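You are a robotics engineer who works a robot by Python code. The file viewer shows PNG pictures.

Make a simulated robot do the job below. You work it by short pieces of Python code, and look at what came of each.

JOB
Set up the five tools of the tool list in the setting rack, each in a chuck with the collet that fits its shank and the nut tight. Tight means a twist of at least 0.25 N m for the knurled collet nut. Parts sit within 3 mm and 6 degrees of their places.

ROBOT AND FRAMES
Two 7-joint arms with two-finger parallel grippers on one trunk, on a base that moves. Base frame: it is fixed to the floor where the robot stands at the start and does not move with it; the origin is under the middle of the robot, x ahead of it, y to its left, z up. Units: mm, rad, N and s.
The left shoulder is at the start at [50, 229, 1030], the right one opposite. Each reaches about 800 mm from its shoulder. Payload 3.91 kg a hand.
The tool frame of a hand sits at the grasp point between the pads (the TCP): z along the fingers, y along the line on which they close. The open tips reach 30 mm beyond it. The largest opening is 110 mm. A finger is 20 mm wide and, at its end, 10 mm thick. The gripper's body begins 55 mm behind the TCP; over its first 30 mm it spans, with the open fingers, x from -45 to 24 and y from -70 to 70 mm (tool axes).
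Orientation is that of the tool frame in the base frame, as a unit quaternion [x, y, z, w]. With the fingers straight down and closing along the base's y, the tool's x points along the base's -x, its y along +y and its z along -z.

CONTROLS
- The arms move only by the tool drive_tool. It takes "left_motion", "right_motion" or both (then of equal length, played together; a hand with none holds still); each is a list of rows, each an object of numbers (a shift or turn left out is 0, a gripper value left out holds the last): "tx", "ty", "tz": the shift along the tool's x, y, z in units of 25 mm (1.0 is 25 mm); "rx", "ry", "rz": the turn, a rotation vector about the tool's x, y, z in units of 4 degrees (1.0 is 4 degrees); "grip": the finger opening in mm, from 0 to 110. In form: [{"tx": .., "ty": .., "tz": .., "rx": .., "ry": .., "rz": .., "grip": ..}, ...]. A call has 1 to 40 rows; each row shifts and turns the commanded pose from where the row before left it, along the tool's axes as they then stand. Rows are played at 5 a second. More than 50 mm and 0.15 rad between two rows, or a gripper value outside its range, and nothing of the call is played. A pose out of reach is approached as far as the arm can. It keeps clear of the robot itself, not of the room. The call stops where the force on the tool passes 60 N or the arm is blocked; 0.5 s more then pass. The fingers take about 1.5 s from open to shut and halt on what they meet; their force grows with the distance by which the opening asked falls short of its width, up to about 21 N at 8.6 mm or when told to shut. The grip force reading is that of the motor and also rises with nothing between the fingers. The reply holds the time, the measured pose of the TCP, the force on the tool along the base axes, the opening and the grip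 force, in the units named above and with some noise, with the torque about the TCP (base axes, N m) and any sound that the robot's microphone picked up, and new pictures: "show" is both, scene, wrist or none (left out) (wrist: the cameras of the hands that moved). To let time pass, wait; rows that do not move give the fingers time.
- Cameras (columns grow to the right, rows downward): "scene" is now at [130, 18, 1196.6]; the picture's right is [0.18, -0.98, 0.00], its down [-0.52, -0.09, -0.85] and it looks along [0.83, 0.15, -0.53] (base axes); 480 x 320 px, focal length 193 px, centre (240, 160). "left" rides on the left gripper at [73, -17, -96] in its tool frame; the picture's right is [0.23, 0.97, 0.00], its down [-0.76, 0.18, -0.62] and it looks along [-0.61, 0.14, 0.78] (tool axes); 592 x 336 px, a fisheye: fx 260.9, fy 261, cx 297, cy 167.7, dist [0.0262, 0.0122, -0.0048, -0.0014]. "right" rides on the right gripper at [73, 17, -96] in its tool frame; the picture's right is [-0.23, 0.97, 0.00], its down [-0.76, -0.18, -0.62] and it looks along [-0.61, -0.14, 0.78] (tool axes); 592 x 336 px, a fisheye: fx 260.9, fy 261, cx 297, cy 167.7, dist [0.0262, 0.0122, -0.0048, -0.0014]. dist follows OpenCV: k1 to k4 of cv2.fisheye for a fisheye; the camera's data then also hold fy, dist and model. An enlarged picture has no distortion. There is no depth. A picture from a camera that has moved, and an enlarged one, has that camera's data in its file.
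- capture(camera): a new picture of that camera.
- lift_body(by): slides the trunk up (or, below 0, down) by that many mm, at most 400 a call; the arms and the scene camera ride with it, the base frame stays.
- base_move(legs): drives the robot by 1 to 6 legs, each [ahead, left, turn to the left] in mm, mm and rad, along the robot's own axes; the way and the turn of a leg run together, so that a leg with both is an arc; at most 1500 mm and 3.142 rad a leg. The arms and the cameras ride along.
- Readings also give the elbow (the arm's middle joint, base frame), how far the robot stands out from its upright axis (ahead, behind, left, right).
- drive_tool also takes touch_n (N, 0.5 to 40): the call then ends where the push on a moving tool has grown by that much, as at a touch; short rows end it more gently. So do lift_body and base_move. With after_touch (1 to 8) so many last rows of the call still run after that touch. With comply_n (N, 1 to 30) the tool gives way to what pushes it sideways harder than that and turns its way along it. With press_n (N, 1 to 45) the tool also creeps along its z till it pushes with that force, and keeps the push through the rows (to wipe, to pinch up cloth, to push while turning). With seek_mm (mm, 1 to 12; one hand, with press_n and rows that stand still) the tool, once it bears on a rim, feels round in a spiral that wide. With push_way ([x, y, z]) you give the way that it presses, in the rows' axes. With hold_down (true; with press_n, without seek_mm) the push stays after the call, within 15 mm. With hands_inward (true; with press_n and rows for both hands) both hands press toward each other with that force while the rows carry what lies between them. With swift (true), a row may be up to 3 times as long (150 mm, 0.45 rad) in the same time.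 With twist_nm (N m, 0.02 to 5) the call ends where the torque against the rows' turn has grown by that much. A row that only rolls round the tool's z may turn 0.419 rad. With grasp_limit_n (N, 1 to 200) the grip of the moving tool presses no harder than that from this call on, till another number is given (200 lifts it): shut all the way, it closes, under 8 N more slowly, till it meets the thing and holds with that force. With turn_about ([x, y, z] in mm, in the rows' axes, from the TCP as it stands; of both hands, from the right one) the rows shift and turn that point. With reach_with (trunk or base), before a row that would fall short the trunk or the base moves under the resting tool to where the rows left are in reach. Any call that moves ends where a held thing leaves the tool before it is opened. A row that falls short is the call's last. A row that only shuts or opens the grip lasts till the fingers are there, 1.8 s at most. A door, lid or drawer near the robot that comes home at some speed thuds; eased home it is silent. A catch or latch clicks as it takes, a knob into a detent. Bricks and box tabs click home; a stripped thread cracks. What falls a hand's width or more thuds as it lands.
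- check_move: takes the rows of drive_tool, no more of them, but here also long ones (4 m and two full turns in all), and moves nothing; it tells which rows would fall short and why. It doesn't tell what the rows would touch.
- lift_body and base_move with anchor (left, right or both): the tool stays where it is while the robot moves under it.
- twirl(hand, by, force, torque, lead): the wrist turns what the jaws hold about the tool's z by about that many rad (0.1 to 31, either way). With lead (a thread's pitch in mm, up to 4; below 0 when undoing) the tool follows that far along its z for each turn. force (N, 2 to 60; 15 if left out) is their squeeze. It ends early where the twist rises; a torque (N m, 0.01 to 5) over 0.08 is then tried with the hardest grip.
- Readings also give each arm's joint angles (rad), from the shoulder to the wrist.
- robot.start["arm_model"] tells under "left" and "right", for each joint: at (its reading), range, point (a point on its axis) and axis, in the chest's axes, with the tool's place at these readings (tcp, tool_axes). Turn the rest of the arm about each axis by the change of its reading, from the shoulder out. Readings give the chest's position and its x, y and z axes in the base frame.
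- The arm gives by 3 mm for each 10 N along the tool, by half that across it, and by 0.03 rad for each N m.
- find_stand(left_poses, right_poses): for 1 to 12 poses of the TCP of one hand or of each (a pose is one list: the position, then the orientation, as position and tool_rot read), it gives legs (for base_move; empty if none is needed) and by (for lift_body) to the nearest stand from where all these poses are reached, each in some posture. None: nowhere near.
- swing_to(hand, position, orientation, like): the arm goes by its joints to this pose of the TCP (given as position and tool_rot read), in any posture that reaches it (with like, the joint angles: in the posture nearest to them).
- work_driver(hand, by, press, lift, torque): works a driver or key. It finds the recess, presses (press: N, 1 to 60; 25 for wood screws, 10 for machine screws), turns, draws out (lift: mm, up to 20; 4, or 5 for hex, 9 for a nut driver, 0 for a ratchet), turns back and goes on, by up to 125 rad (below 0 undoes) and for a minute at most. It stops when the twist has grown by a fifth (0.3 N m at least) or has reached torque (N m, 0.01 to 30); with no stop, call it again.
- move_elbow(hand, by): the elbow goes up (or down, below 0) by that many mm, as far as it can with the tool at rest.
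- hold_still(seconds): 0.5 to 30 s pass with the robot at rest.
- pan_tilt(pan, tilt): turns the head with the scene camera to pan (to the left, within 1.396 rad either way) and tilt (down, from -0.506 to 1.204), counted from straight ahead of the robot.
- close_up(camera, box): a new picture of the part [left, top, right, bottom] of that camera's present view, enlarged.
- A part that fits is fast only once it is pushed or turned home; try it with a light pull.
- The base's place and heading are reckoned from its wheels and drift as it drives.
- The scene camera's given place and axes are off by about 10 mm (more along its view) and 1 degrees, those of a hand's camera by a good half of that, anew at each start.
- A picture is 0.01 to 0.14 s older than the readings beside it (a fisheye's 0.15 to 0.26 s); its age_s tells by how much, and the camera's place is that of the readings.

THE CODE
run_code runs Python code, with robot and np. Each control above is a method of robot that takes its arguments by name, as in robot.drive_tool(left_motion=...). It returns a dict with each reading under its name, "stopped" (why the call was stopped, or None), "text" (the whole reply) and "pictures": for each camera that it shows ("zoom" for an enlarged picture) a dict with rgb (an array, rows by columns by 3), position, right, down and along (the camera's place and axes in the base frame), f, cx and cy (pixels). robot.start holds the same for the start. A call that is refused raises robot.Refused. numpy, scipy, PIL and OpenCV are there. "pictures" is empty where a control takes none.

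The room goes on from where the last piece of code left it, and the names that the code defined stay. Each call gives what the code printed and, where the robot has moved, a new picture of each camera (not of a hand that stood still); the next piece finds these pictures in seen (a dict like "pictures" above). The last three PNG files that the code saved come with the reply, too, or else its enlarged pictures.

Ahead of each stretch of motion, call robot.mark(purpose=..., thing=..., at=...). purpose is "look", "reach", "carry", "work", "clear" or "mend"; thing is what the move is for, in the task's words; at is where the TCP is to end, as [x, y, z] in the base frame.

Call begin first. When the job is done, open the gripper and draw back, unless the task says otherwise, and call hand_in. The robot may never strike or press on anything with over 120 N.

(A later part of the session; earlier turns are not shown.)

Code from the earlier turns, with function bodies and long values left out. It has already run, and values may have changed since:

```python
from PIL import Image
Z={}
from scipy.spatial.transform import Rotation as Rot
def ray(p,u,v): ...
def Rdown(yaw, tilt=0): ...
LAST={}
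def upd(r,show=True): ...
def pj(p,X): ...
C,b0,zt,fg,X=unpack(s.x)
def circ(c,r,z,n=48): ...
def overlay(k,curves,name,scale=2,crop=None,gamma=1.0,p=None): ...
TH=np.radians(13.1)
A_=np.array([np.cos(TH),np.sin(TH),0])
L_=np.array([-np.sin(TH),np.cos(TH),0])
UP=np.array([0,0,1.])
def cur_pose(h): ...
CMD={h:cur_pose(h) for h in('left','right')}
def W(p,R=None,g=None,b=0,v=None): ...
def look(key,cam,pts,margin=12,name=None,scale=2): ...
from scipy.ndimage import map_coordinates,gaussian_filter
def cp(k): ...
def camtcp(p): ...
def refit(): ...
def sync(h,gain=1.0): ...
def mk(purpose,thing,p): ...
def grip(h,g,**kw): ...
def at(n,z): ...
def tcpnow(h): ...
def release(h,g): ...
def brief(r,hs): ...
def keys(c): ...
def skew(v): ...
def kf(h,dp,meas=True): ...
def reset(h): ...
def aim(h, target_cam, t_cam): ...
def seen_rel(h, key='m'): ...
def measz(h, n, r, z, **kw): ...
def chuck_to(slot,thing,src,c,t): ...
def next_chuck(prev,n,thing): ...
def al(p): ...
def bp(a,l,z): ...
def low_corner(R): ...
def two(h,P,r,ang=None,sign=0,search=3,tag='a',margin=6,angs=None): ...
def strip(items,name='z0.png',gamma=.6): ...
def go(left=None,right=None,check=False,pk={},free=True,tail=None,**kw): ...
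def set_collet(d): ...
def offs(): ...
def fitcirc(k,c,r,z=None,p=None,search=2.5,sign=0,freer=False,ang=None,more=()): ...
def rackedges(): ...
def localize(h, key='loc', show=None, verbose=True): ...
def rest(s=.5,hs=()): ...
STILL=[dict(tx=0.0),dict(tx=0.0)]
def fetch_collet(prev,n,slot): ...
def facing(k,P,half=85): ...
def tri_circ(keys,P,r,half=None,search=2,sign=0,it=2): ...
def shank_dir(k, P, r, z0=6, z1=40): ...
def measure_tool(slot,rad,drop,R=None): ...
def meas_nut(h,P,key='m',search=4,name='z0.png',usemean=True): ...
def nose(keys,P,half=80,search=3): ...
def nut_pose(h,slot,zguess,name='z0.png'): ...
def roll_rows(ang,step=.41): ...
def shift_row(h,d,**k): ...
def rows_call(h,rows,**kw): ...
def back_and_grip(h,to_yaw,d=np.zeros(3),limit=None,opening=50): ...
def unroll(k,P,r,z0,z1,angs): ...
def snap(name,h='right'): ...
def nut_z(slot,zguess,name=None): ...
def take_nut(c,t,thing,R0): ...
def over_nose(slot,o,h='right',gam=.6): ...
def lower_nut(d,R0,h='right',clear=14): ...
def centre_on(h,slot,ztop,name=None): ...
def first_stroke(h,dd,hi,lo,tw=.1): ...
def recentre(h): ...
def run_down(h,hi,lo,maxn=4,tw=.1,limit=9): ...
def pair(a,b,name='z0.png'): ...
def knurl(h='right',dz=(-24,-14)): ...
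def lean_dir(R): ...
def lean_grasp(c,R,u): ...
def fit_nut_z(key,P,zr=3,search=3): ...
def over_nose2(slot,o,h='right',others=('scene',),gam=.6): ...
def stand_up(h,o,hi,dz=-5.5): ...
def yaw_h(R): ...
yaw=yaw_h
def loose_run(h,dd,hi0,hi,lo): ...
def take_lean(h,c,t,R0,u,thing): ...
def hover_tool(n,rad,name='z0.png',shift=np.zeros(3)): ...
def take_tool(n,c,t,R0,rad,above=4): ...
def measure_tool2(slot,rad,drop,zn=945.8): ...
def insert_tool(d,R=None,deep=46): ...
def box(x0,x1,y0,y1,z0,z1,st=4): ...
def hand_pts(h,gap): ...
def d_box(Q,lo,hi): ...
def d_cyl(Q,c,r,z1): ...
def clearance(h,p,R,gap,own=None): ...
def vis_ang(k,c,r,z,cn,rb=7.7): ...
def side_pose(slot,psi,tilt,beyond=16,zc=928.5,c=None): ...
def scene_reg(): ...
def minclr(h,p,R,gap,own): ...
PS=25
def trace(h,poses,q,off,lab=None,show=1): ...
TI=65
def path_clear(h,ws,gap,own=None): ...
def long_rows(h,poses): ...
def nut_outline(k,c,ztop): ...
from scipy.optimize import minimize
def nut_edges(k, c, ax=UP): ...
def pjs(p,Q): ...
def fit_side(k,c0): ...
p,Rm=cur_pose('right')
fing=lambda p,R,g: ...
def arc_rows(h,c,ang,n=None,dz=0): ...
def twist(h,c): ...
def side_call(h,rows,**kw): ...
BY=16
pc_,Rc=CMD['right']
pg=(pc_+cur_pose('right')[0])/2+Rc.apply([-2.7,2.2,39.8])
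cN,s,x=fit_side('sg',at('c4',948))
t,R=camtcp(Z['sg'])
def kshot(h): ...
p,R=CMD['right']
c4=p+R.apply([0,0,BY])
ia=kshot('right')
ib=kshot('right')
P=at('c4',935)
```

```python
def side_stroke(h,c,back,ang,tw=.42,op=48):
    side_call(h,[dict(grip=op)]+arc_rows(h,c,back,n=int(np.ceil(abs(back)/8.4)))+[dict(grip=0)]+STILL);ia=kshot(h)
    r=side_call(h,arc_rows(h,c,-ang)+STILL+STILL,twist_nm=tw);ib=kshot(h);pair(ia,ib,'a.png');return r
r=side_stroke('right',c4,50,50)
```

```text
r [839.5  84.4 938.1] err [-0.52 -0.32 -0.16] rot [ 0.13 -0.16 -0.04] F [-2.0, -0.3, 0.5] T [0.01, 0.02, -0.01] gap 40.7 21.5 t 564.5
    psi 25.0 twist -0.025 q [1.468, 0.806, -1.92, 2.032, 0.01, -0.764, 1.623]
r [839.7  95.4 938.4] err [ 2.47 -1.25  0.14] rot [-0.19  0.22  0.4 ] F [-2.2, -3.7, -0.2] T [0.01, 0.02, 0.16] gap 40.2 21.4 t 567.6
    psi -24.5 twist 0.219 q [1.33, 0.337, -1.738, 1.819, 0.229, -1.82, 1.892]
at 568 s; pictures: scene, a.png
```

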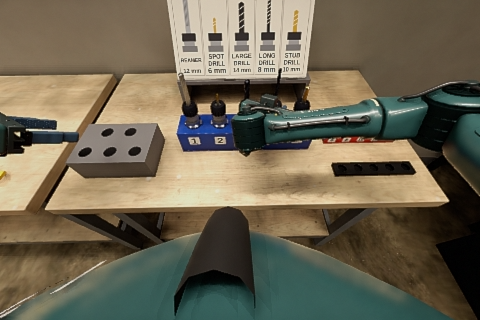

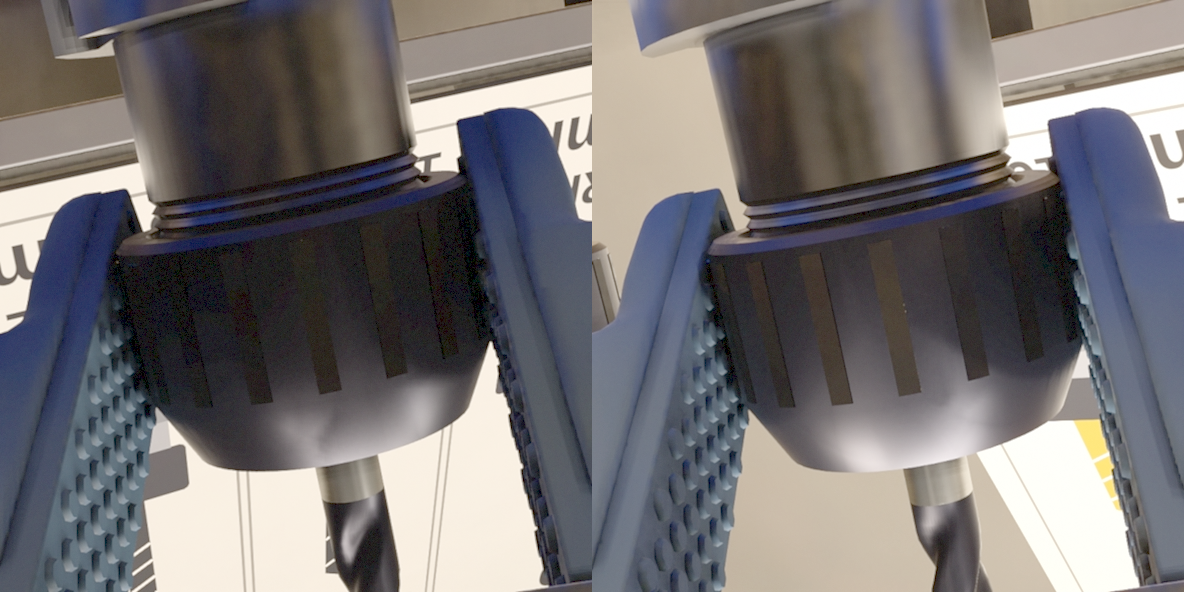

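```python
def side_stroke(h,c,back,ang,tw=.42,op=48,d=np.zeros(3)):
    p,R=CMD[h];n=int(np.ceil(abs(back)/8.4));poses=[]
    for i in range(1,n+1):
        Q=Rot.from_euler('z',np.radians(back*i/n));poses.append((c+Q.apply(p-c)+d*i/n,Q*R))
    side_call(h,[dict(grip=op)]+long_rows(h,poses)+[dict(grip=0)]+STILL);ia=kshot(h);c=c+d
    r=side_call(h,arc_rows(h,c,-ang)+STILL+STILL,twist_nm=tw);ib=kshot(h);pair(ia,ib,'a.png');return c
c4=side_stroke('right',c4,50,50,tw=.45,d=np.array([-.4,-.4,0]))
```

```text
r [840.7  84.7 938. ] err [ 1.08  0.38 -0.26] rot [ 0.23 -0.12  0.02] F [-1.9, 2.0, -0.5] T [0.0, 0.01, 0.11] gap 41.5 20.6 t 571.0
    psi 25.1 twist 0.07 q [1.468, 0.812, -1.909, 2.033, 0.026, -0.761, 1.609]
r [838.5  93.7 937.2] err [ 1.67 -2.55 -1.06] rot [0.03 0.2  0.27] F [0.8, -2.9, 1.6] T [0.04, 0.05, 0.16] gap 41.4 21.2 t 574.5
    psi -24.7 twist 0.199 q [1.33, 0.339, -1.735, 1.822, 0.227, -1.819, 1.894]
at 575 s; pictures: scene, a.png
```

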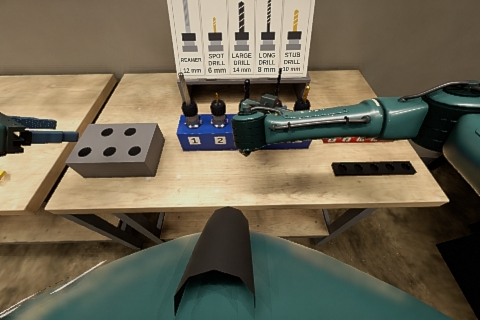

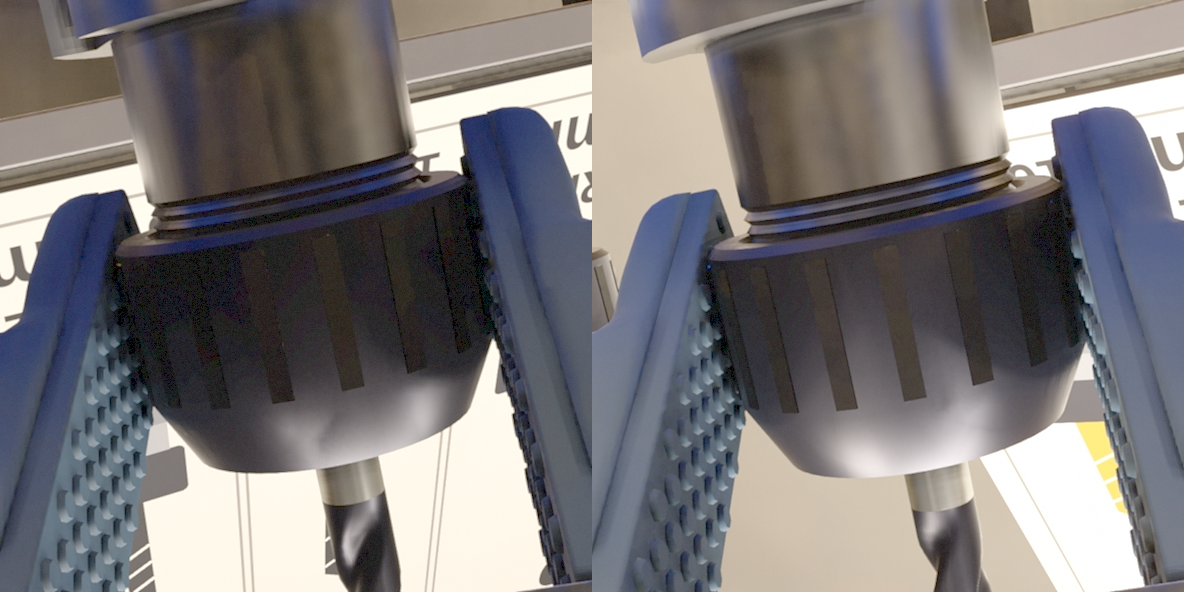

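```python
def knurl_phase(h,key='g'):
    # world angle (deg, mod 20) of the knurl bars, from the last kshot
    p=cp(key);c,s,x=fit_side(key,KN[h]);KN[h]=c;v=p['position']-c;a0=np.arctan2(v[1],v[0])
    A=a0+np.radians(np.linspace(-50,50,401));g=np.log(Z[key]['rgb'].astype(float)+6);out=0
    for z in np.linspace(-23,-13,11):
        Q=np.stack([c[0]+21*np.cos(A),c[1]+21*np.sin(A),np.full(len(A),c[2]+z)],1);uv=pjs(p,Q)-.5
        out=out+map_coordinates(g[...,2]-g[...,0]*.0,uv.T[::-1],order=1,mode='nearest')
    from scipy.ndimage import gaussian_filter1d as g1
    out=out/11;e=g1(out,1.5)-g1(out,24);w=np.hanning(len(A));zz=np.sum(-e*w*np.exp(1j*18*A))/w.sum()
    return round(float(np.degrees(np.angle(zz))/18%20),1),round(float(abs(zz)),3)
KN={'right':at('c4',948)}
kshot('right');print('knurl',knurl_phase('right'))
def side_regrip(h,c,back,op=48,d=np.zeros(3)):
    p,R=CMD[h];n=int(np.ceil(abs(back)/8.4));poses=[]
    for i in range(1,n+1):
        Q=Rot.from_euler('z',np.radians(back*i/n));poses.append((c+Q.apply(p-c)+d*i/n,Q*R))
    side_call(h,[dict(grip=op)]+long_rows(h,poses)+[dict(grip=0)]+STILL);return c+d
c4=side_regrip('right',c4,39);ia=kshot('right');print('knurl',knurl_phase('right'))
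r=side_call('right',arc_rows('right',c4,-12,n=3)+STILL+STILL,twist_nm=.45);ib=kshot('right');print('knurl',knurl_phase('right'));pair(ia,ib,'a.png')
```

```text
knurl (2.0, 0.078)
r [838.8  86.3 938.1] err [ 0.68 -0.36 -0.16] rot [-0.04  0.35 -0.13] F [-2.0, -0.9, 0.3] T [-0.04, 0.02, 0.03] gap 40.5 21.1 t 577.5
    psi 13.9 twist 0.028 q [1.428, 0.724, -1.871, 2.054, 0.059, -1.047, 1.67]
knurl (3.6, 0.054)
r [839.9  86.9 936.9] err [0. 0. 0.] rot [0. 0. 0.] F [0.5, 0.4, -0.6] T [-0.05, 0.11, 0.06] gap 40.8 21.0 t 578.4
    ['stopped in row 3 (right hand): the torque grew by the amount asked; the commanded pose is now the measured one']
    psi 10.8 twist 0.058 q [1.428, 0.693, -1.866, 2.053, 0.075, -1.127, 1.696]
knurl (2.7, 0.056)
at 578 s; pictures: scene, right, a.png
```

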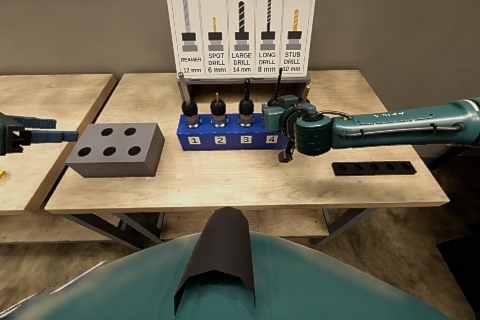

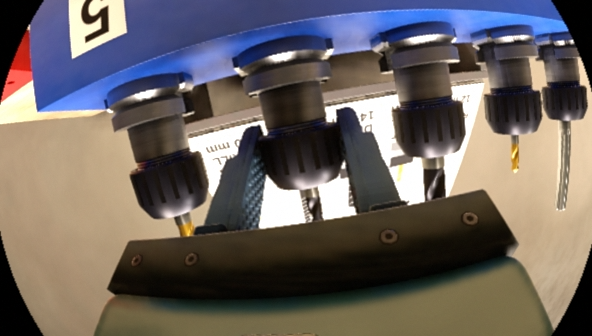

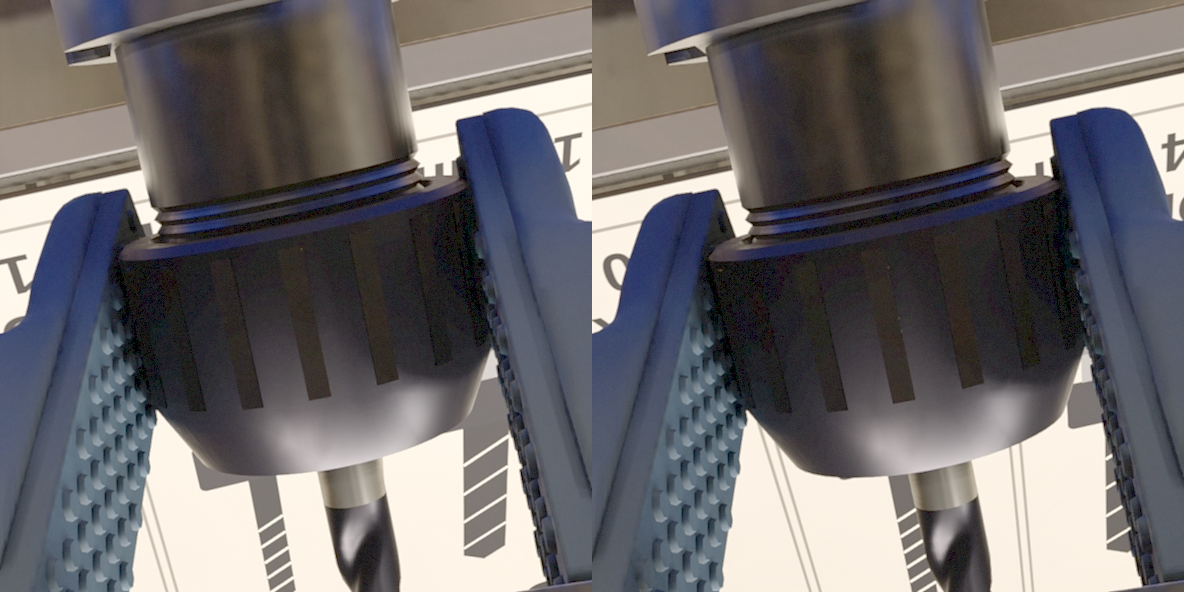

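```python
p,R=CMD['right'];print(c4,p+R.apply([0,0,BY]))
r=side_call('right',arc_rows('right',c4,-5,n=3)+STILL+STILL,twist_nm=.7);ib=kshot('right');print('knurl',knurl_phase('right'));pair(ia,ib,'a.png')
print(r['text'])
```

```text
[851.02  93.28 931.5 ] [853.13  92.78 930.09]
r [838.9  88.8 937.3] err [-0.49  0.91  0.4 ] rot [-0.06 -0.02  0.54] F [2.7, -0.7, -1.0] T [0.05, -0.02, 0.23] gap 40.8 21.0 t 580.3
    psi 6.3 twist 0.253 q [1.41, 0.653, -1.847, 2.046, 0.089, -1.232, 1.717]
knurl (18.5, 0.06)
clock: 580.3
left_position: [609.4, 522.3, 998.7]
left_tool_rot: [0.911, -0.132, 0.386, 0.059]
left_force: [0.1, -0.5, -0.8]
left_mean force: [-0.02, 0.32, 0.02]
left_ft_torque: [0.04, 0.02, -0.02]
left_finger_gap: 64.4
left_gripper_force: 0.1
left_joint angles: [1.318, 1.841, -1.433, 2.213, -1.431, 0.651, -0.199]
left_elbow: [183.1, 590.8, 1168.2]
right_position: [838.9, 88.8, 937.3]
right_tool_rot: [-0.142, 0.832, 0.091, 0.528]
right_force: [2.7, -0.7, -1.0]
right_mean force: [2.15, -1.06, -0.09]
right_ft_torque: [0.05, -0.02, 0.23]
right_finger_gap: 40.8
right_gripper_force: 21.0
right_joint angles: [1.41, 0.653, -1.847, 2.046, 0.089, -1.232, 1.717]
right_elbow: [682.2, -257.7, 1102.0]
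right joints allow a turn about the tool's z of: [2.793, -5.411]
trunk travel left (down, up): [-371.0, 132.0]
robot x, y, heading: [303.7, 73.0, 0.212]
stands out: [563.0, 295.0, 592.0, 467.0]
chest position: [302.5, 72.6, 1149.5]
chest axes: [[0.9785, 0.2061, -0.0002], [-0.2061, 0.9785, 0.0001], [0.0003, -0.0001, 1.0]]
head pan, tilt: [0.002, 0.949]
stops so far: 1
at 580 s; pictures: scene, right, a.png
```

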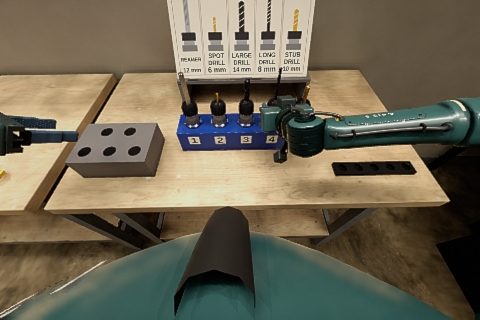

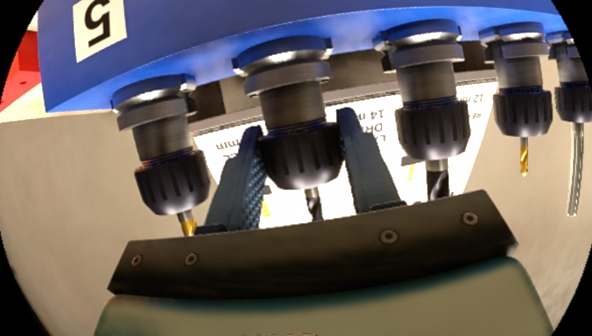

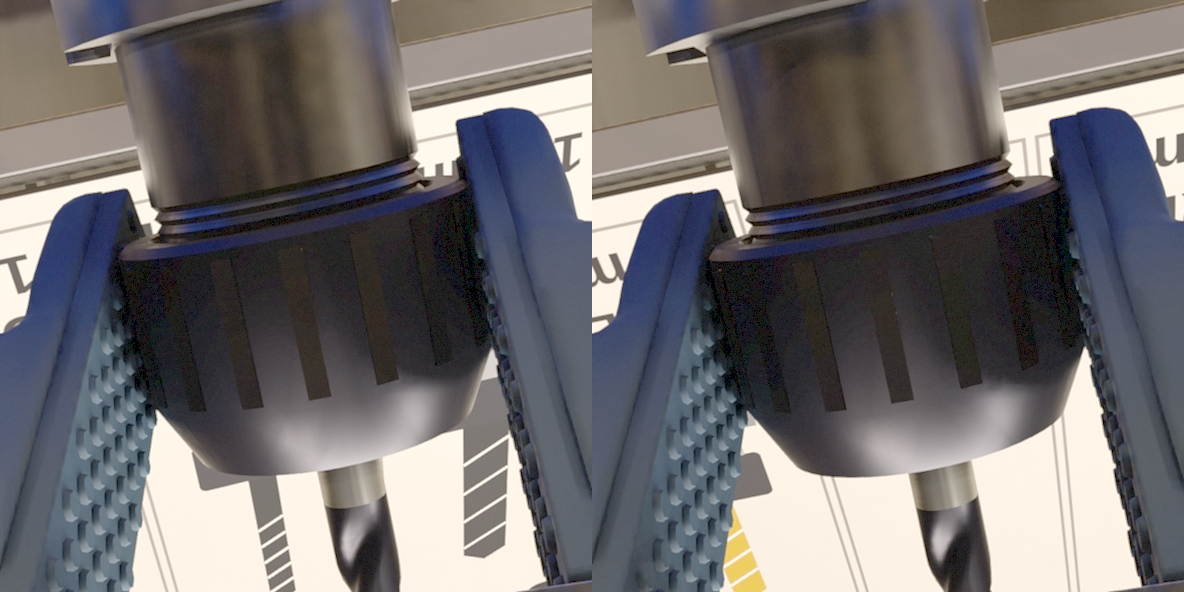

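```python
r=robot.capture(camera='right');print(list(r.keys()))
def standing(h,n=6):
    v=[]
    for i in range(n):
        upd(robot.hold_still(seconds=.5),False);F=np.array(LAST[h+'_mean force']);R=cur_pose(h)[1]
        v.append(LAST[h+'_ft_torque'][2]+np.cross(-R.apply([0,0,BY])/1000,F)[2])
    print('standing',np.round(v,2),round(np.mean(v),3),'F',F);return np.mean(v)
p,R=CMD['right'];c4=c4+np.array([.2,-.1,0])
r=side_call('right',arc_rows('right',c4,-20,n=10)+STILL);ib=kshot('right');print('knurl',knurl_phase('right'));pair(ia,ib,'a.png')
standing('right',4)
```

```text
['stopped', 'text', 'taken', 'pictures']
r [838.7  93.3 936.5] err [ 0.41  1.04 -0.4 ] rot [-0.23 -0.12  0.38] F [0.7, -3.2, 1.2] T [-0.04, 0.03, 0.26] gap 41.4 21.1 t 582.8
    psi -13.8 twist 0.306 q [1.344, 0.447, -1.768, 1.927, 0.166, -1.648, 1.826]
knurl (14.7, 0.075)
standing [0.26 0.21 0.23 0.22] 0.229 F [ 0.16 -3.2   0.81]
at 585 s; pictures: scene, right, a.png
```

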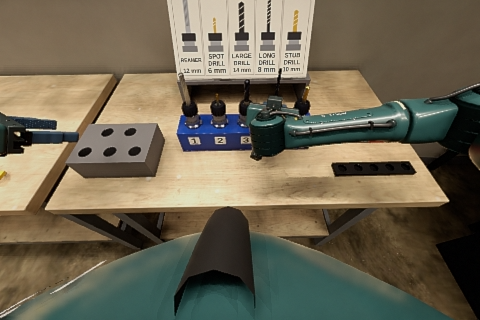

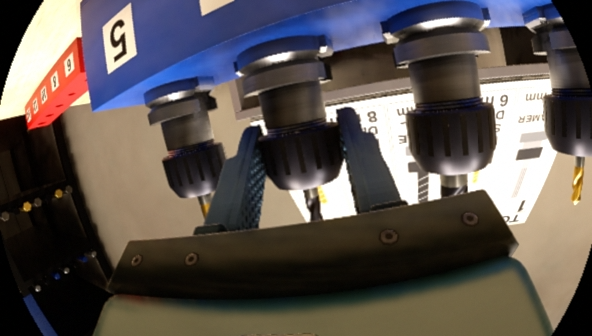

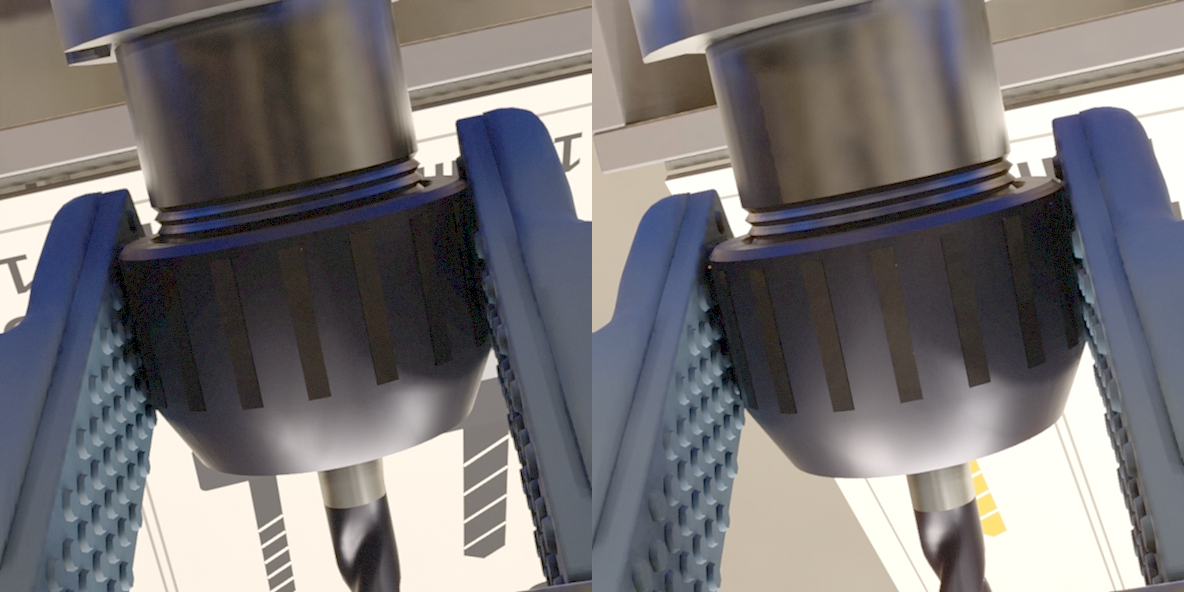

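```python
p,R=CMD['right'];off=c4-np.r_[X['c4'][:2],928.5];print(al(off))
c3=np.r_[X['c3'][:2],928.5]+off
pa,Ra=side_pose('c3',22,TI,16+34,c=c3)
wr=[W(p-R.apply([0,0,52]),R,b=14,v=14),W(*side_pose('c3',14,TI,16+58,c=c3-L_*8),b=14,v=22),W(pa,Ra,v=12)]
print(path_clear('right',wr,48,None))
print(robot.check_move(right_motion=long_rows('right',[(w['p'],w['R']) for w in wr]+[side_pose('c3',ps,TI,c=c3) for ps in(22,10,0,-10,-20)]))['text'])
print([(psi,minclr('right',*side_pose('c3',psi,TI),48,3),clearance('right',*side_pose('c3',psi,TI),48,3)['body']) for psi in(-22,0,22)])
```

```text
[-1.32  1.14  3.  ]
[('tip', 'nut4', 2.4), ('tip', 'nut4', 2.8), ('tip', 'nut4', 8.5), ('tip', 'nut4', 16.2), ('tip', 'nut3', 14.9), ('tip', 'nut3', 14.0), ('tip', 'nut3', 13.8), ('tip', 'nut4', 14.2), ('tip', 'nut4', 13.8), ('tip', 'nut4', 14.0), ('tip', 'nut4', 14.4), ('tip', 'nut4', 14.8), ('tip', 'nut4', 14.9), ('tip', 'nut4', 14.5), ('tip', 'nut3', 10.4), ('tip', 'nut3', 6.2)]
every row is in reach
[(-22, ('finger', 'nut2', 7.3), ('nut2', 18.6)), (0, ('finger', 'nut2', 13.0), ('nut2', 44.3)), (22, ('finger', 'nut4', 7.7), ('nut4', 19.0))]
at 585 s; pictures: scene
```

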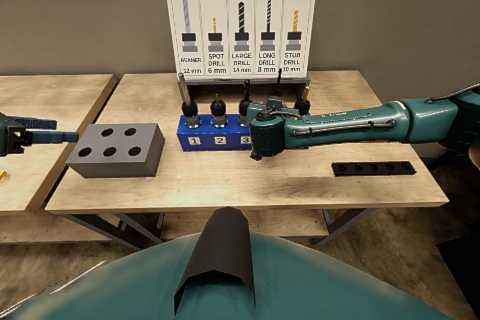

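```python
mk('clear','collet nut',wr[0]['p']);release('right',48)
mk('reach','collet nut',side_pose('c3',22,TI,c=c3)[0])
r=go(right=wr,tail=STILL)
def side_look(h,slot,zt=948):
    look('sg',h,[at(slot,935)+e*34+UP*z for e in(A_,-A_,L_,-L_) for z in(-22,22)],2)
    cN,s,x=fit_side('sg',at(slot,zt));t,R=camtcp(Z['sg']);o_=R.inv().apply(cN-UP*17.2-t);KN[h]=cN
    print(al(cN),round(s,2),x,'grip centre in tool',o_)
    overlay('sg',[nut_edges('sg',cN)[0],circ(cN,21,cN[2]-26)],'a.png',1.3,gamma=.55);return o_
o3=side_look('right','c3')
```

```text
r [837.7  94.8 936.5] err [-0.59  2.54 -0.4 ] rot [-0.17 -0.02  0.29] F [0.4, -0.3, 0.5] T [0.0, 0.01, -0.02] gap 48.4 0.0 t 585.5
r [795.8 141.3 953.3] err [-1.14  0.88  0.67] rot [0.2  0.08 0.1 ] F [-0.6, 0.5, -0.1] T [-0.03, 0.01, -0.01] gap 48.4 0.0 t 589.1
[850.77 -27.61 949.49] 0.68 [ 0.45 -0.56  1.49] grip centre in tool [ 0.79 -2.11 50.72]
at 589 s; pictures: scene, right, a.png
```

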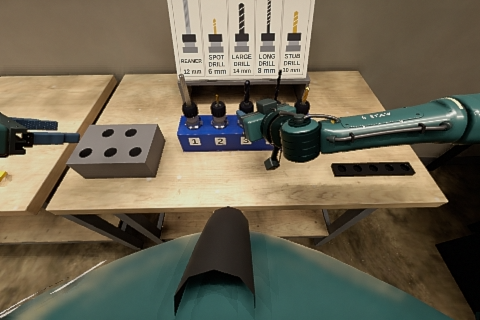

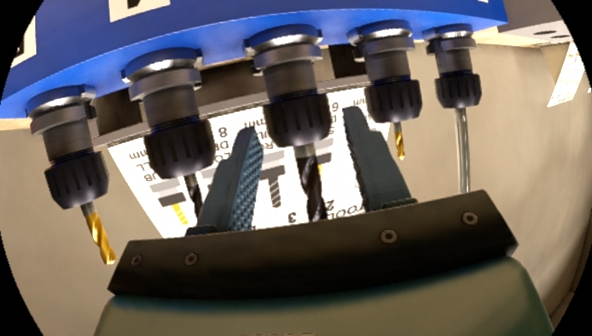

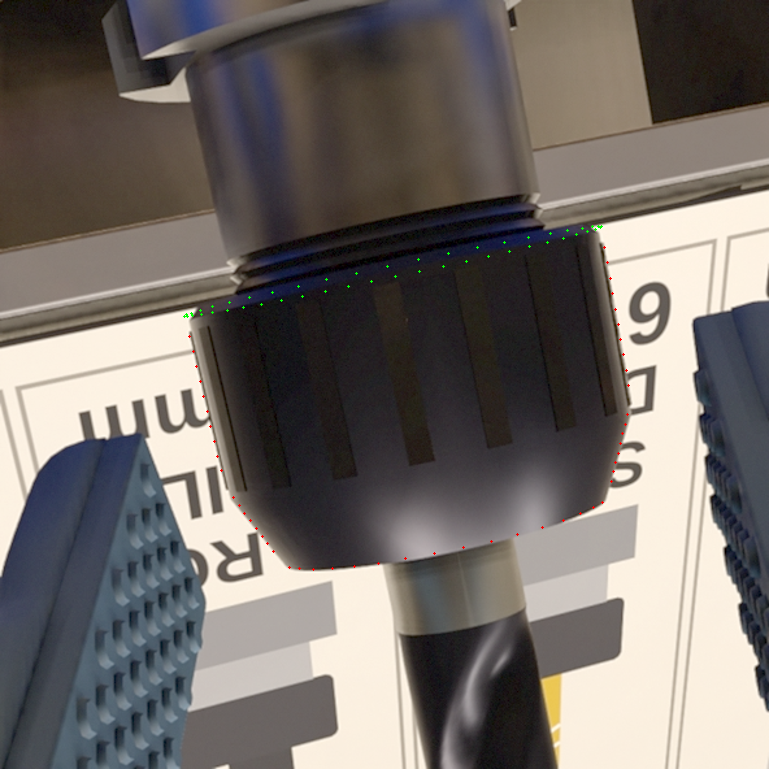

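```python
pc_,Rc=CMD['right'];pg=(pc_+cur_pose('right')[0])/2+Rc.apply([.9,-2.2,34.4])
r=go(right=[W(pg-Rc.apply([0,0,27]),Rc,b=3,v=5),W(pg,Rc,v=5)],touch_n=6);assert not r['stopped']
p,R=CMD['right'];c3=p+R.apply([0,0,BY]);mk('work','collet nut',c3+Rot.from_euler('z',np.radians(-40)).apply(p-c3))
side_call('right',[dict(grip=0)]+STILL,grasp_limit_n=200);ia=kshot('right');print('knurl',knurl_phase('right'))
r=side_call('right',arc_rows('right',c3,-40,n=14)+STILL,twist_nm=.4);ib=kshot('right');print('knurl',knurl_phase('right'));pair(ia,ib,'a.png')
```

```text
r [823.8 158.5 937.5] err [ 1.26  1.5  -0.3 ] rot [ 0.15 -0.01  0.22] F [-1.1, -0.2, -0.1] T [0.01, -0.03, 0.02] gap 48.4 0.0 t 591.2
r [823.8 158.5 937.6] err [ 1.26  1.5  -0.2 ] rot [0.09 0.04 0.04] F [0.3, 0.3, 0.0] T [-0.03, 0.02, 0.01] gap 41.2 21.2 t 592.1
    psi 22.1 twist 0.009 q [1.415, 0.553, -1.852, 1.963, 0.073, -0.997, 1.635]
knurl (11.4, 0.049)
r [821.7 160.3 937.3] err [0. 0. 0.] rot [0. 0. 0.] F [0.5, -1.5, 1.0] T [0.06, -0.09, -0.04] gap 40.7 19.4 t 594.0
    ['stopped in row 6 (right hand): the torque grew by the amount asked; the commanded pose is now the measured one']
    psi 11.7 twist -0.017 q [1.386, 0.459, -1.819, 1.944, 0.105, -1.243, 1.689]
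knurl (10.4, 0.063)
at 594 s; pictures: scene, right, a.png
```

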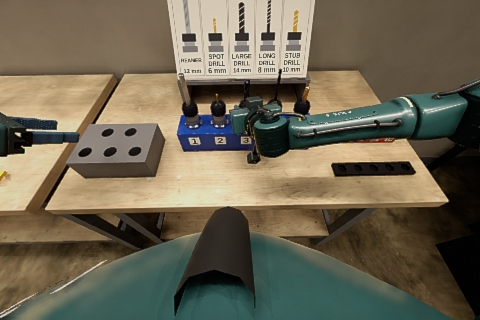

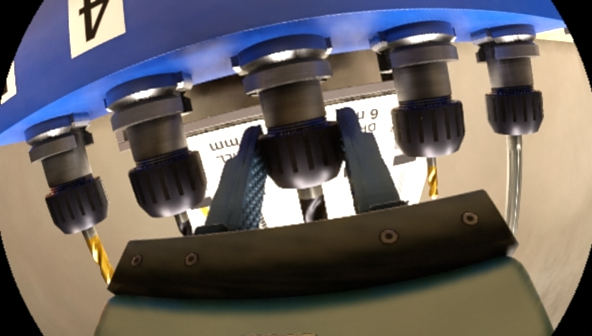

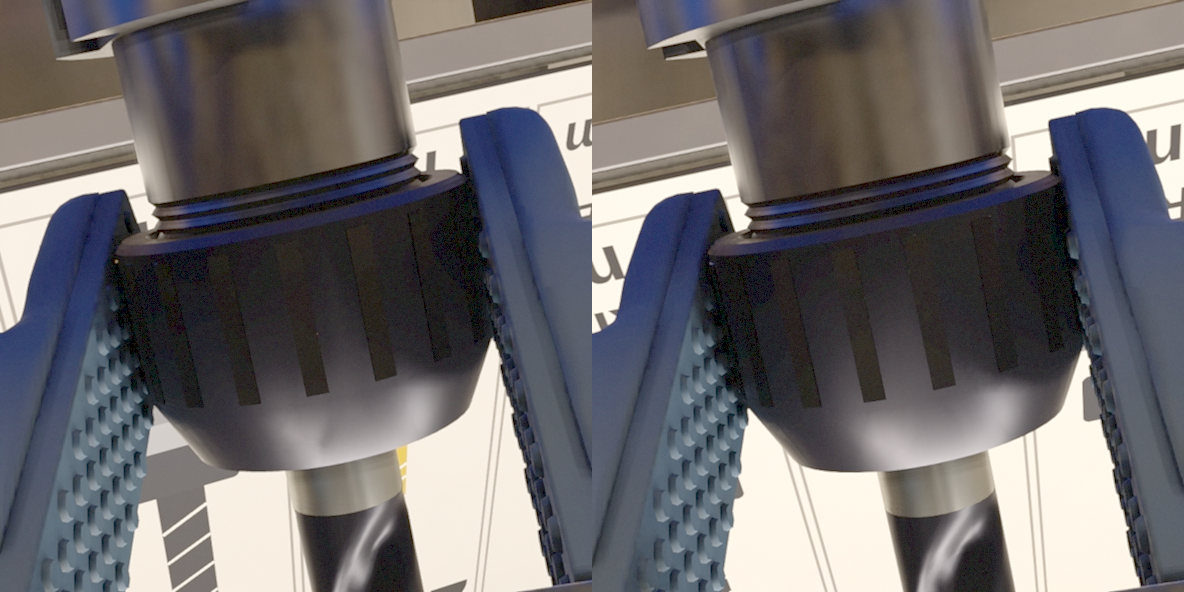

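```python
p,R=CMD['right'];c3=(c3+p+R.apply([0,0,BY]))/2
r=side_call('right',arc_rows('right',c3,-14,n=7)+STILL);ib=kshot('right');print('knurl',knurl_phase('right'));pair(ia,ib,'a.png')
standing('right',3)
```

```text
r [822.6 164.5 937.7] err [1.87 0.91 0.4 ] rot [-0.1   0.11  0.32] F [1.7, -1.4, 0.1] T [-0.04, -0.02, 0.28] gap 41.2 20.4 t 595.9
    psi -2.0 twist 0.305 q [1.335, 0.328, -1.759, 1.868, 0.14, -1.518, 1.747]
knurl (0.9, 0.065)
standing [0.21 0.18 0.16] 0.183 F [ 2.56 -0.76  0.1 ]
at 597 s; pictures: scene, right, a.png
```

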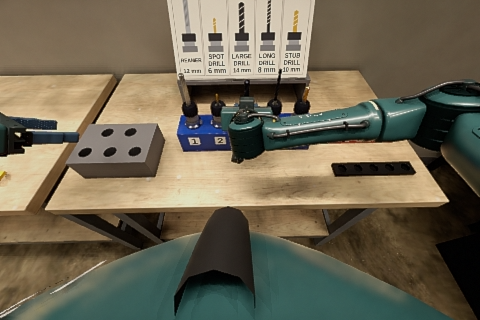

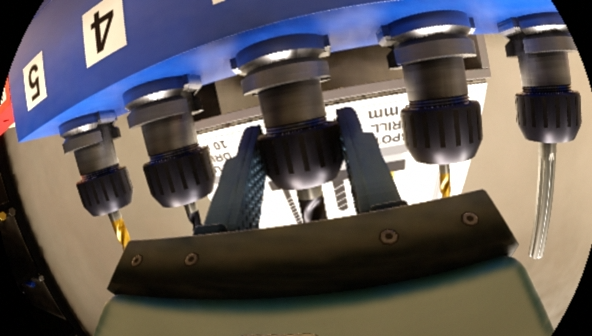

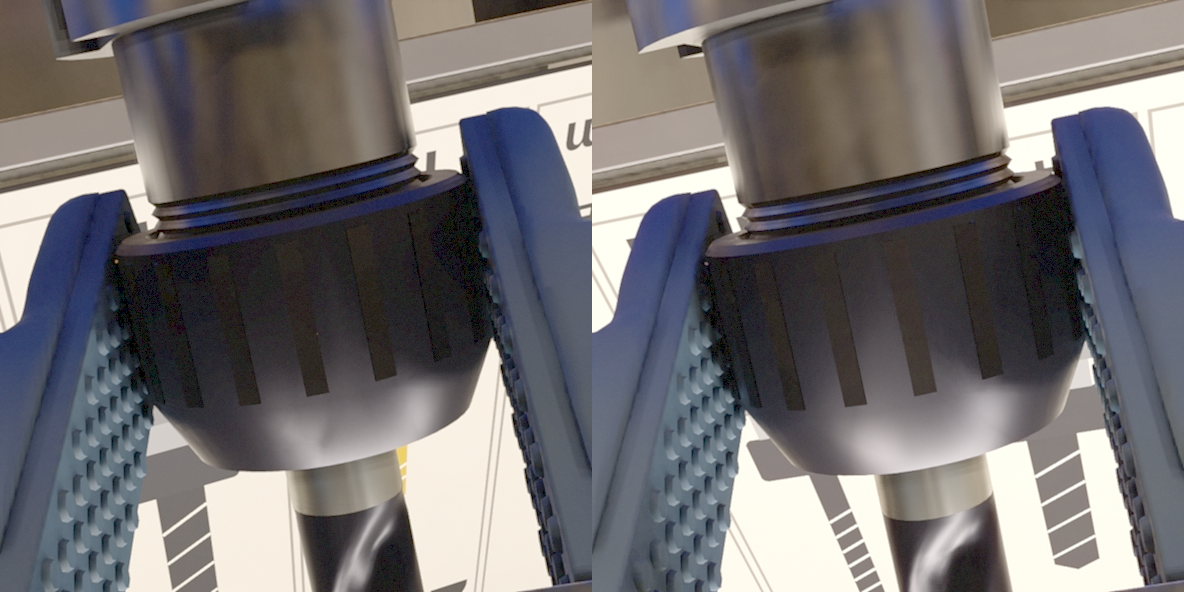

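```python
p,R=CMD['right'];pe=bp(735,-300,1010);Re=Rdown(TH+np.radians(0),np.radians(35))
wr=[W(p-R.apply([0,0,58]),R,g=50,b=16,v=15),W(bp(748,-130,995),Rdown(TH,np.radians(50)),g=60,b=40),W(pe,Re,g=70)]
r=go(right=wr,check=True);print(path_clear('right',wr,48))
if 'every row' in r['text']:
    mk('clear','collet nut',pe);release('right',49);go(right=wr)
TL1=-46;P1=188
pa,Ra=side_pose('c1',P1,TL1,16+40)
wl=[W(bp(760,200,1000),Rdown(TH+np.radians(172),np.radians(TL1)),g=56,b=40),W(pa-Ra.apply([0,0,28]),Ra,g=52,b=12),W(pa,Ra,g=52,v=12)]
r=go(left=wl,check=True);print(path_clear('left',wl,64))
print(robot.check_move(left_motion=long_rows('left',[(w['p'],w['R']) for w in wl]+[side_pose('c1',ps,TL1) for ps in range(188,50,-11)]))['text'])
print([(psi,minclr('left',*side_pose('c1',psi,TL1),52,1)) for psi in(195,188,170,120,70,55)])
```

```text
13 every row is in reach
[('tip', 'nut3', 3.0), ('tip', 'nut3', 3.7), ('tip', 'nut3', 10.2), ('tip', 'nut3', 20.5), ('tip', 'nut3', 27.4), ('tip', 'nut3', 38.2), ('tip', 'nut4', 58.2), ('tip', 'nut4', 65.4), ('tip', 'nut5', 74.3), ('tip', 'nut5', 75.1), ('tip', 'nut5', 87.0), ('tip', 'nut5', 100.7), ('tip', 'nut5', 107.3)]
r [820.1 164.3 937.4] err [-0.63  0.71  0.1 ] rot [0.06 0.13 0.29] F [0.8, -0.8, -0.1] T [0.02, 0.0, 0.0] gap 48.8 0.0 t 598.0
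r [ 784.5 -125.6 1011.2] err [0.63 0.   1.2 ] rot [ 0.05 -0.15  0.16] F [-0.1, -0.1, 0.8] T [0.02, 0.01, -0.03] gap 69.9 0.0 t 601.1
11 every row is in reach
[('tip', 'block', 97.8), ('tip', 'block', 97.9), ('tip', 'block', 98.2), ('tip', 'block', 98.5), ('tip', 'nut1', 81.8), ('tip', 'nut1', 55.1), ('tip', 'tool1', 35.7), ('tip', 'nut1', 31.6), ('tip', 'nut1', 25.7), ('tip', 'nut1', 16.4), ('tip', 'nut1', 9.9)]
every row is in reach
[(195, ('finger', 'nut2', 8.9)), (188, ('finger', 'nut2', 10.6)), (170, ('finger', 'nut2', 12.0)), (120, ('tip', 'flange1', 13.0)), (70, ('tip', 'flange1', 13.0)), (55, ('tip', 'flange1', 13.0))]
at 601 s; pictures: scene, right
```

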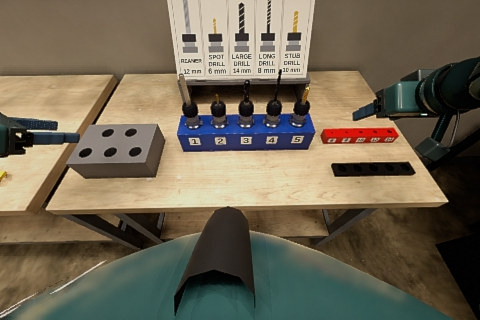

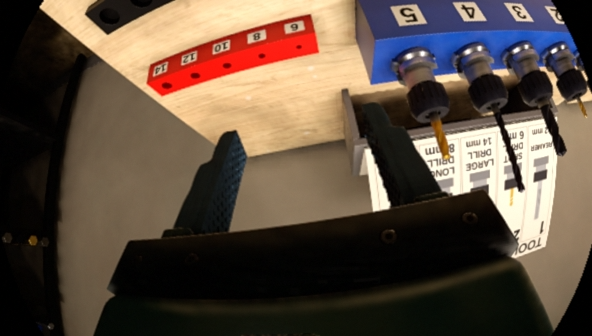

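```python
mk('reach','collet nut',side_pose('c1',P1,TL1)[0])
r=go(left=wl,tail=STILL);print(LAST['left_joint angles'])
P=at('c1',946);look('m','left',[P+e*28 for e in(A_,-A_,L_,-L_)]+[P-UP*27+e*24 for e in(A_,-A_,L_,-L_)],3)
c,_,s=fitcirc('m',P,17.05,search=8,more=[(8.55,0,0)],ang=facing('m',P,130));t,R=camtcp(Z['m']);print(al(c-P),s)
res=[]
o_,d_=ray(cp('m'),*pj(cp('m'),c))
for dz in np.arange(-5,5.1,.5):
    Q=o_+d_*(P[2]+dz-o_[2])/d_[2];cc,_,sc=fitcirc('m',Q,17.05,search=.6,more=[(8.55,0,0)],ang=facing('m',P,130));res.append((sc,dz,cc))
sc,dz,cb=max(res,key=lambda v:v[0]);print(sc,dz,al(cb-P),'grip centre in tool',R.inv().apply(cb-UP*17.2-t),R.inv().apply(c-UP*17.2-t))
overlay('m',[circ(cb,17.05,cb[2]),circ(cb,8.55,cb[2]),circ(cb,21,cb[2]-26)],'a.png',1.4,gamma=.5)
p,Rm=cur_pose('left');P=at('c1',945)
look('ss','scene',[P+e*65+UP*z for e in(A_,-A_,L_,-L_) for z in(-10,45)],2)
overlay('ss',[fing(p,Rm,52),fing(t-(cb-at('c1',946)),R,52),circ(X['c1'],17.05,946)],'b.png',2,gamma=.55)
```

```text
l [762.3 297.2 965.6] err [-0.26 -0.25 -1.8 ] rot [-0.01 -0.2  -0.35] F [0.9, -0.3, 0.4] T [0.0, -0.01, 0.01] gap 52.5 0.1 t 603.8
[1.286, 0.637, -1.454, 2.096, -2.604, 1.634, 1.541]
[-2.79 -0.07  0.  ] 0.3460384775865152
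0.6532400444888145 -2.0 [-2.33 -0.17 -2.  ] grip centre in tool [ 0.67 -1.29 55.24] [ 1.81 -1.44 53.54]
at 604 s; pictures: scene, left, a.png, b.png
```

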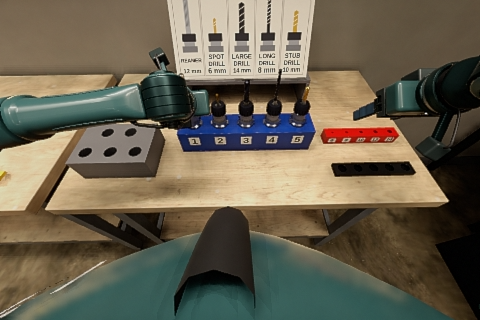

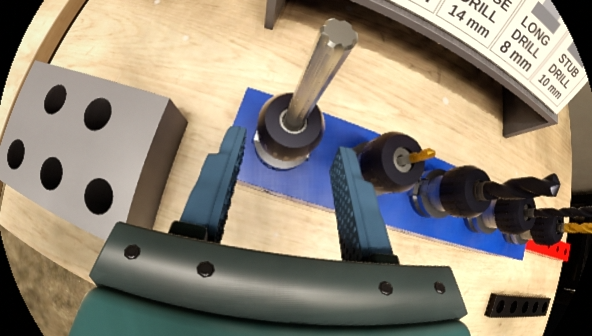

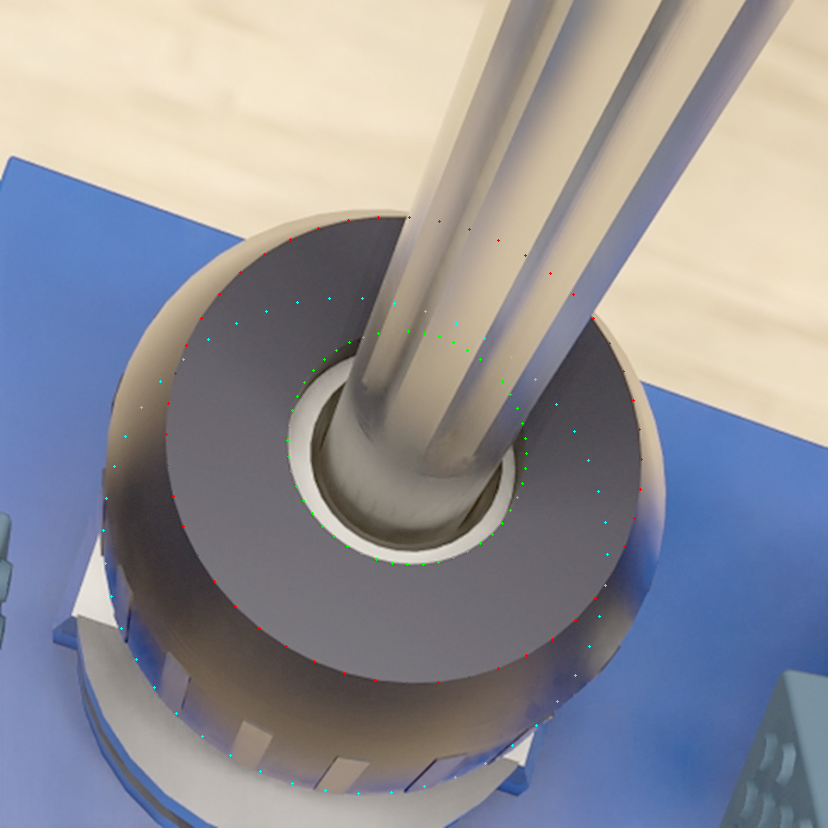

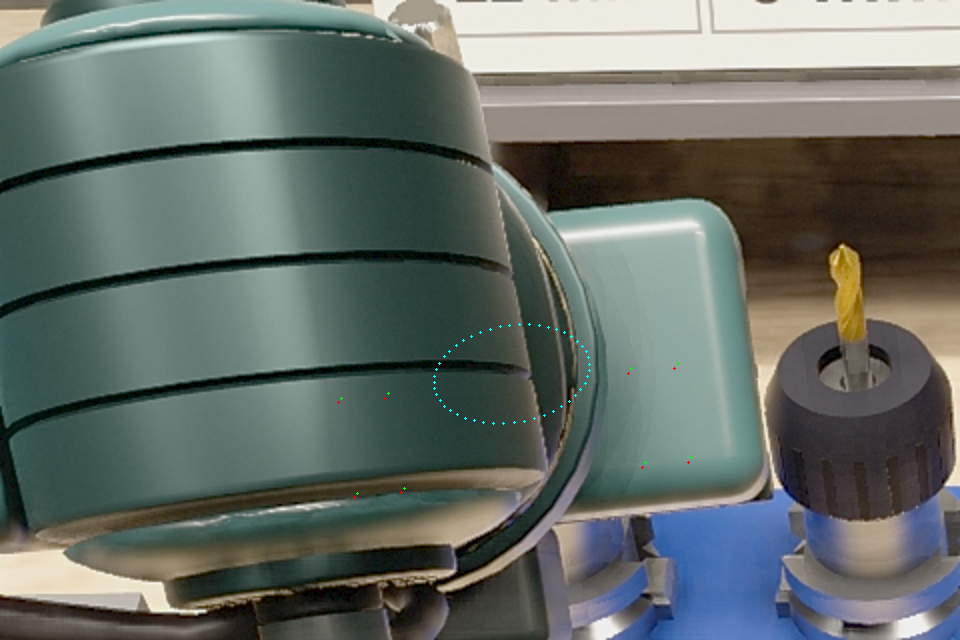

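```python
pc_,Rc=CMD['left'];pg=(pc_+cur_pose('left')[0])/2+Rc.apply([.7,-1.3,39.2])
r=go(left=[W(pg-Rc.apply([0,0,30]),Rc,b=3,v=5),W(pg,Rc,v=5)],touch_n=6);assert not r['stopped']
rest(.5)
def top_look(h,slot,name='a.png'):
    t,R=tcpnow(h);P=t+R.apply([0,0,BY])+UP*17.2
    look('m',h,[P+e*27 for e in(A_,-A_,L_,-L_)]+[P-UP*27+e*24 for e in(A_,-A_,L_,-L_)],3);t,R=camtcp(Z['m'])
    c,_,s=fitcirc('m',P,17.05,search=4,ang=facing('m',P,140));o_,d_=ray(cp('m'),*pj(cp('m'),c));res=[]
    for dz in np.arange(-3,3.1,.5):
        Q=o_+d_*(P[2]+dz-o_[2])/d_[2];cc,_,sc=fitcirc('m',Q,17.05,search=.6,ang=facing('m',P,140));res.append((sc,dz,cc))
    sc,dz,cb=max(res,key=lambda v:v[0]);o_=R.inv().apply(cb-UP*17.2-t);print(round(sc,2),dz,'grip centre in tool',o_)
    overlay('m',[circ(cb,17.05,cb[2]),circ(cb,21,cb[2]-26)],name,1.4,gamma=.5);return o_
o1=top_look('left','c1')
```

```text
l [789.1 309.7 938.2] err [ 0.54  1.02 -1.14] rot [-0.14 -0.16 -0.09] F [0.0, 1.0, 1.3] T [0.01, -0.01, -0.02] gap 52.5 0.1 t 605.8
0.8 1.5 grip centre in tool [ 0.59  0.43 14.44]
at 606 s; pictures: scene, left, a.png
```

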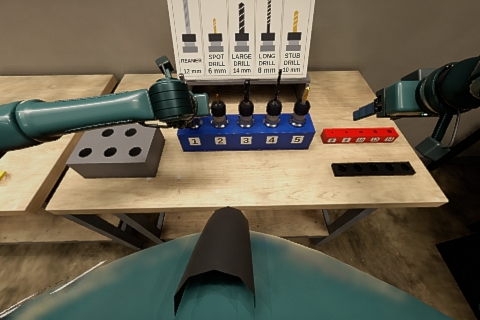

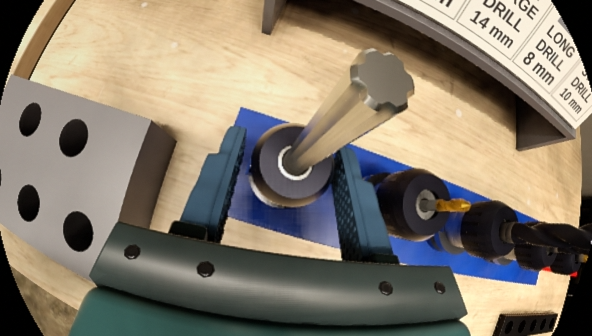

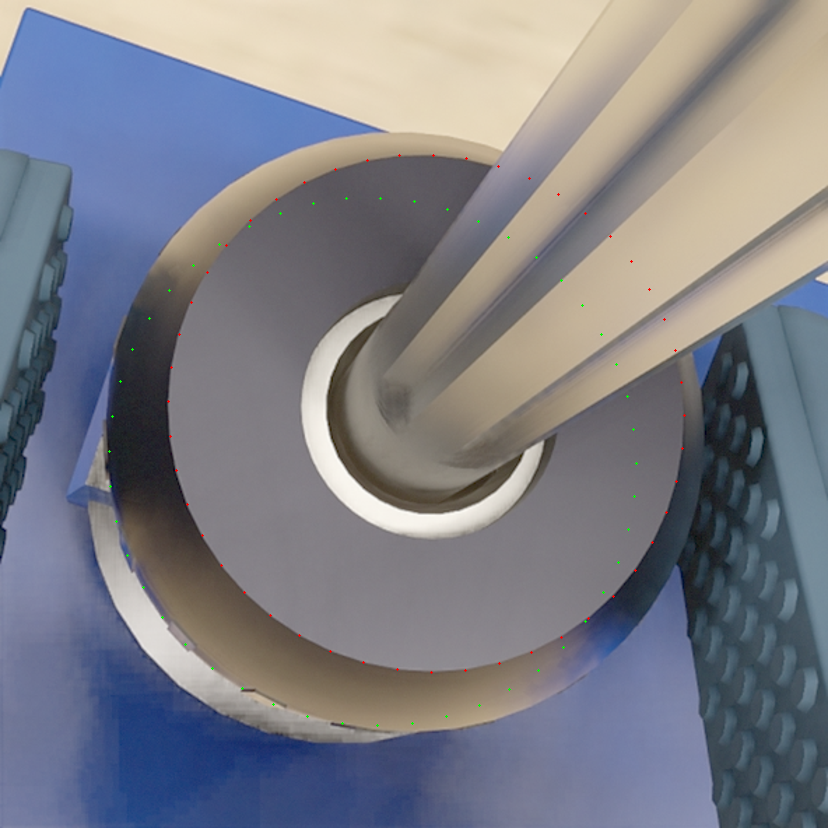

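```python
p,R=CMD['left'];c1=p+R.apply([.6,.2,14.5]);mk('work','collet nut',c1+Rot.from_euler('z',np.radians(-130)).apply(p-c1))
side_call('left',[dict(grip=0)]+STILL,grasp_limit_n=200)
r=side_call('left',arc_rows('left',c1,-65,n=11)+STILL,twist_nm=.4);print(LAST.get('left_mean force'))
o1=top_look('left','c1')
P=at('c1',935);look('ss','scene',[P+e*45+UP*z for e in(A_,-A_,L_,-L_) for z in(-20,25)],2);overlay('ss',[],'b.png',2,gamma=.5)
```

```text
l [789.2 309.3 938.4] err [ 0.64  0.62 -0.94] rot [-0.18  0.15  0.19] F [0.0, -0.9, 0.9] T [-0.02, -0.05, -0.04] gap 41.6 21.2 t 607.5
    psi 188.0 twist -0.03 q [1.267, 0.63, -1.492, 1.972, -2.634, 1.517, 1.517]
l [791.4 319.6 938.8] err [ 0.3  -0.47 -0.54] rot [-0.41 -0.02  0.43] F [-2.6, -1.5, 0.1] T [-0.02, 0.1, 0.14] gap 41.6 20.9 t 610.2
    psi 123.3 twist 0.173 q [1.396, 0.939, -1.604, 1.798, -1.585, 0.623, -0.168]
[-3.03, -2.61, 0.27]
0.96 1.0 grip centre in tool [ 0.09  0.03 14.64]
at 610 s; pictures: scene, left, a.png, b.png
```

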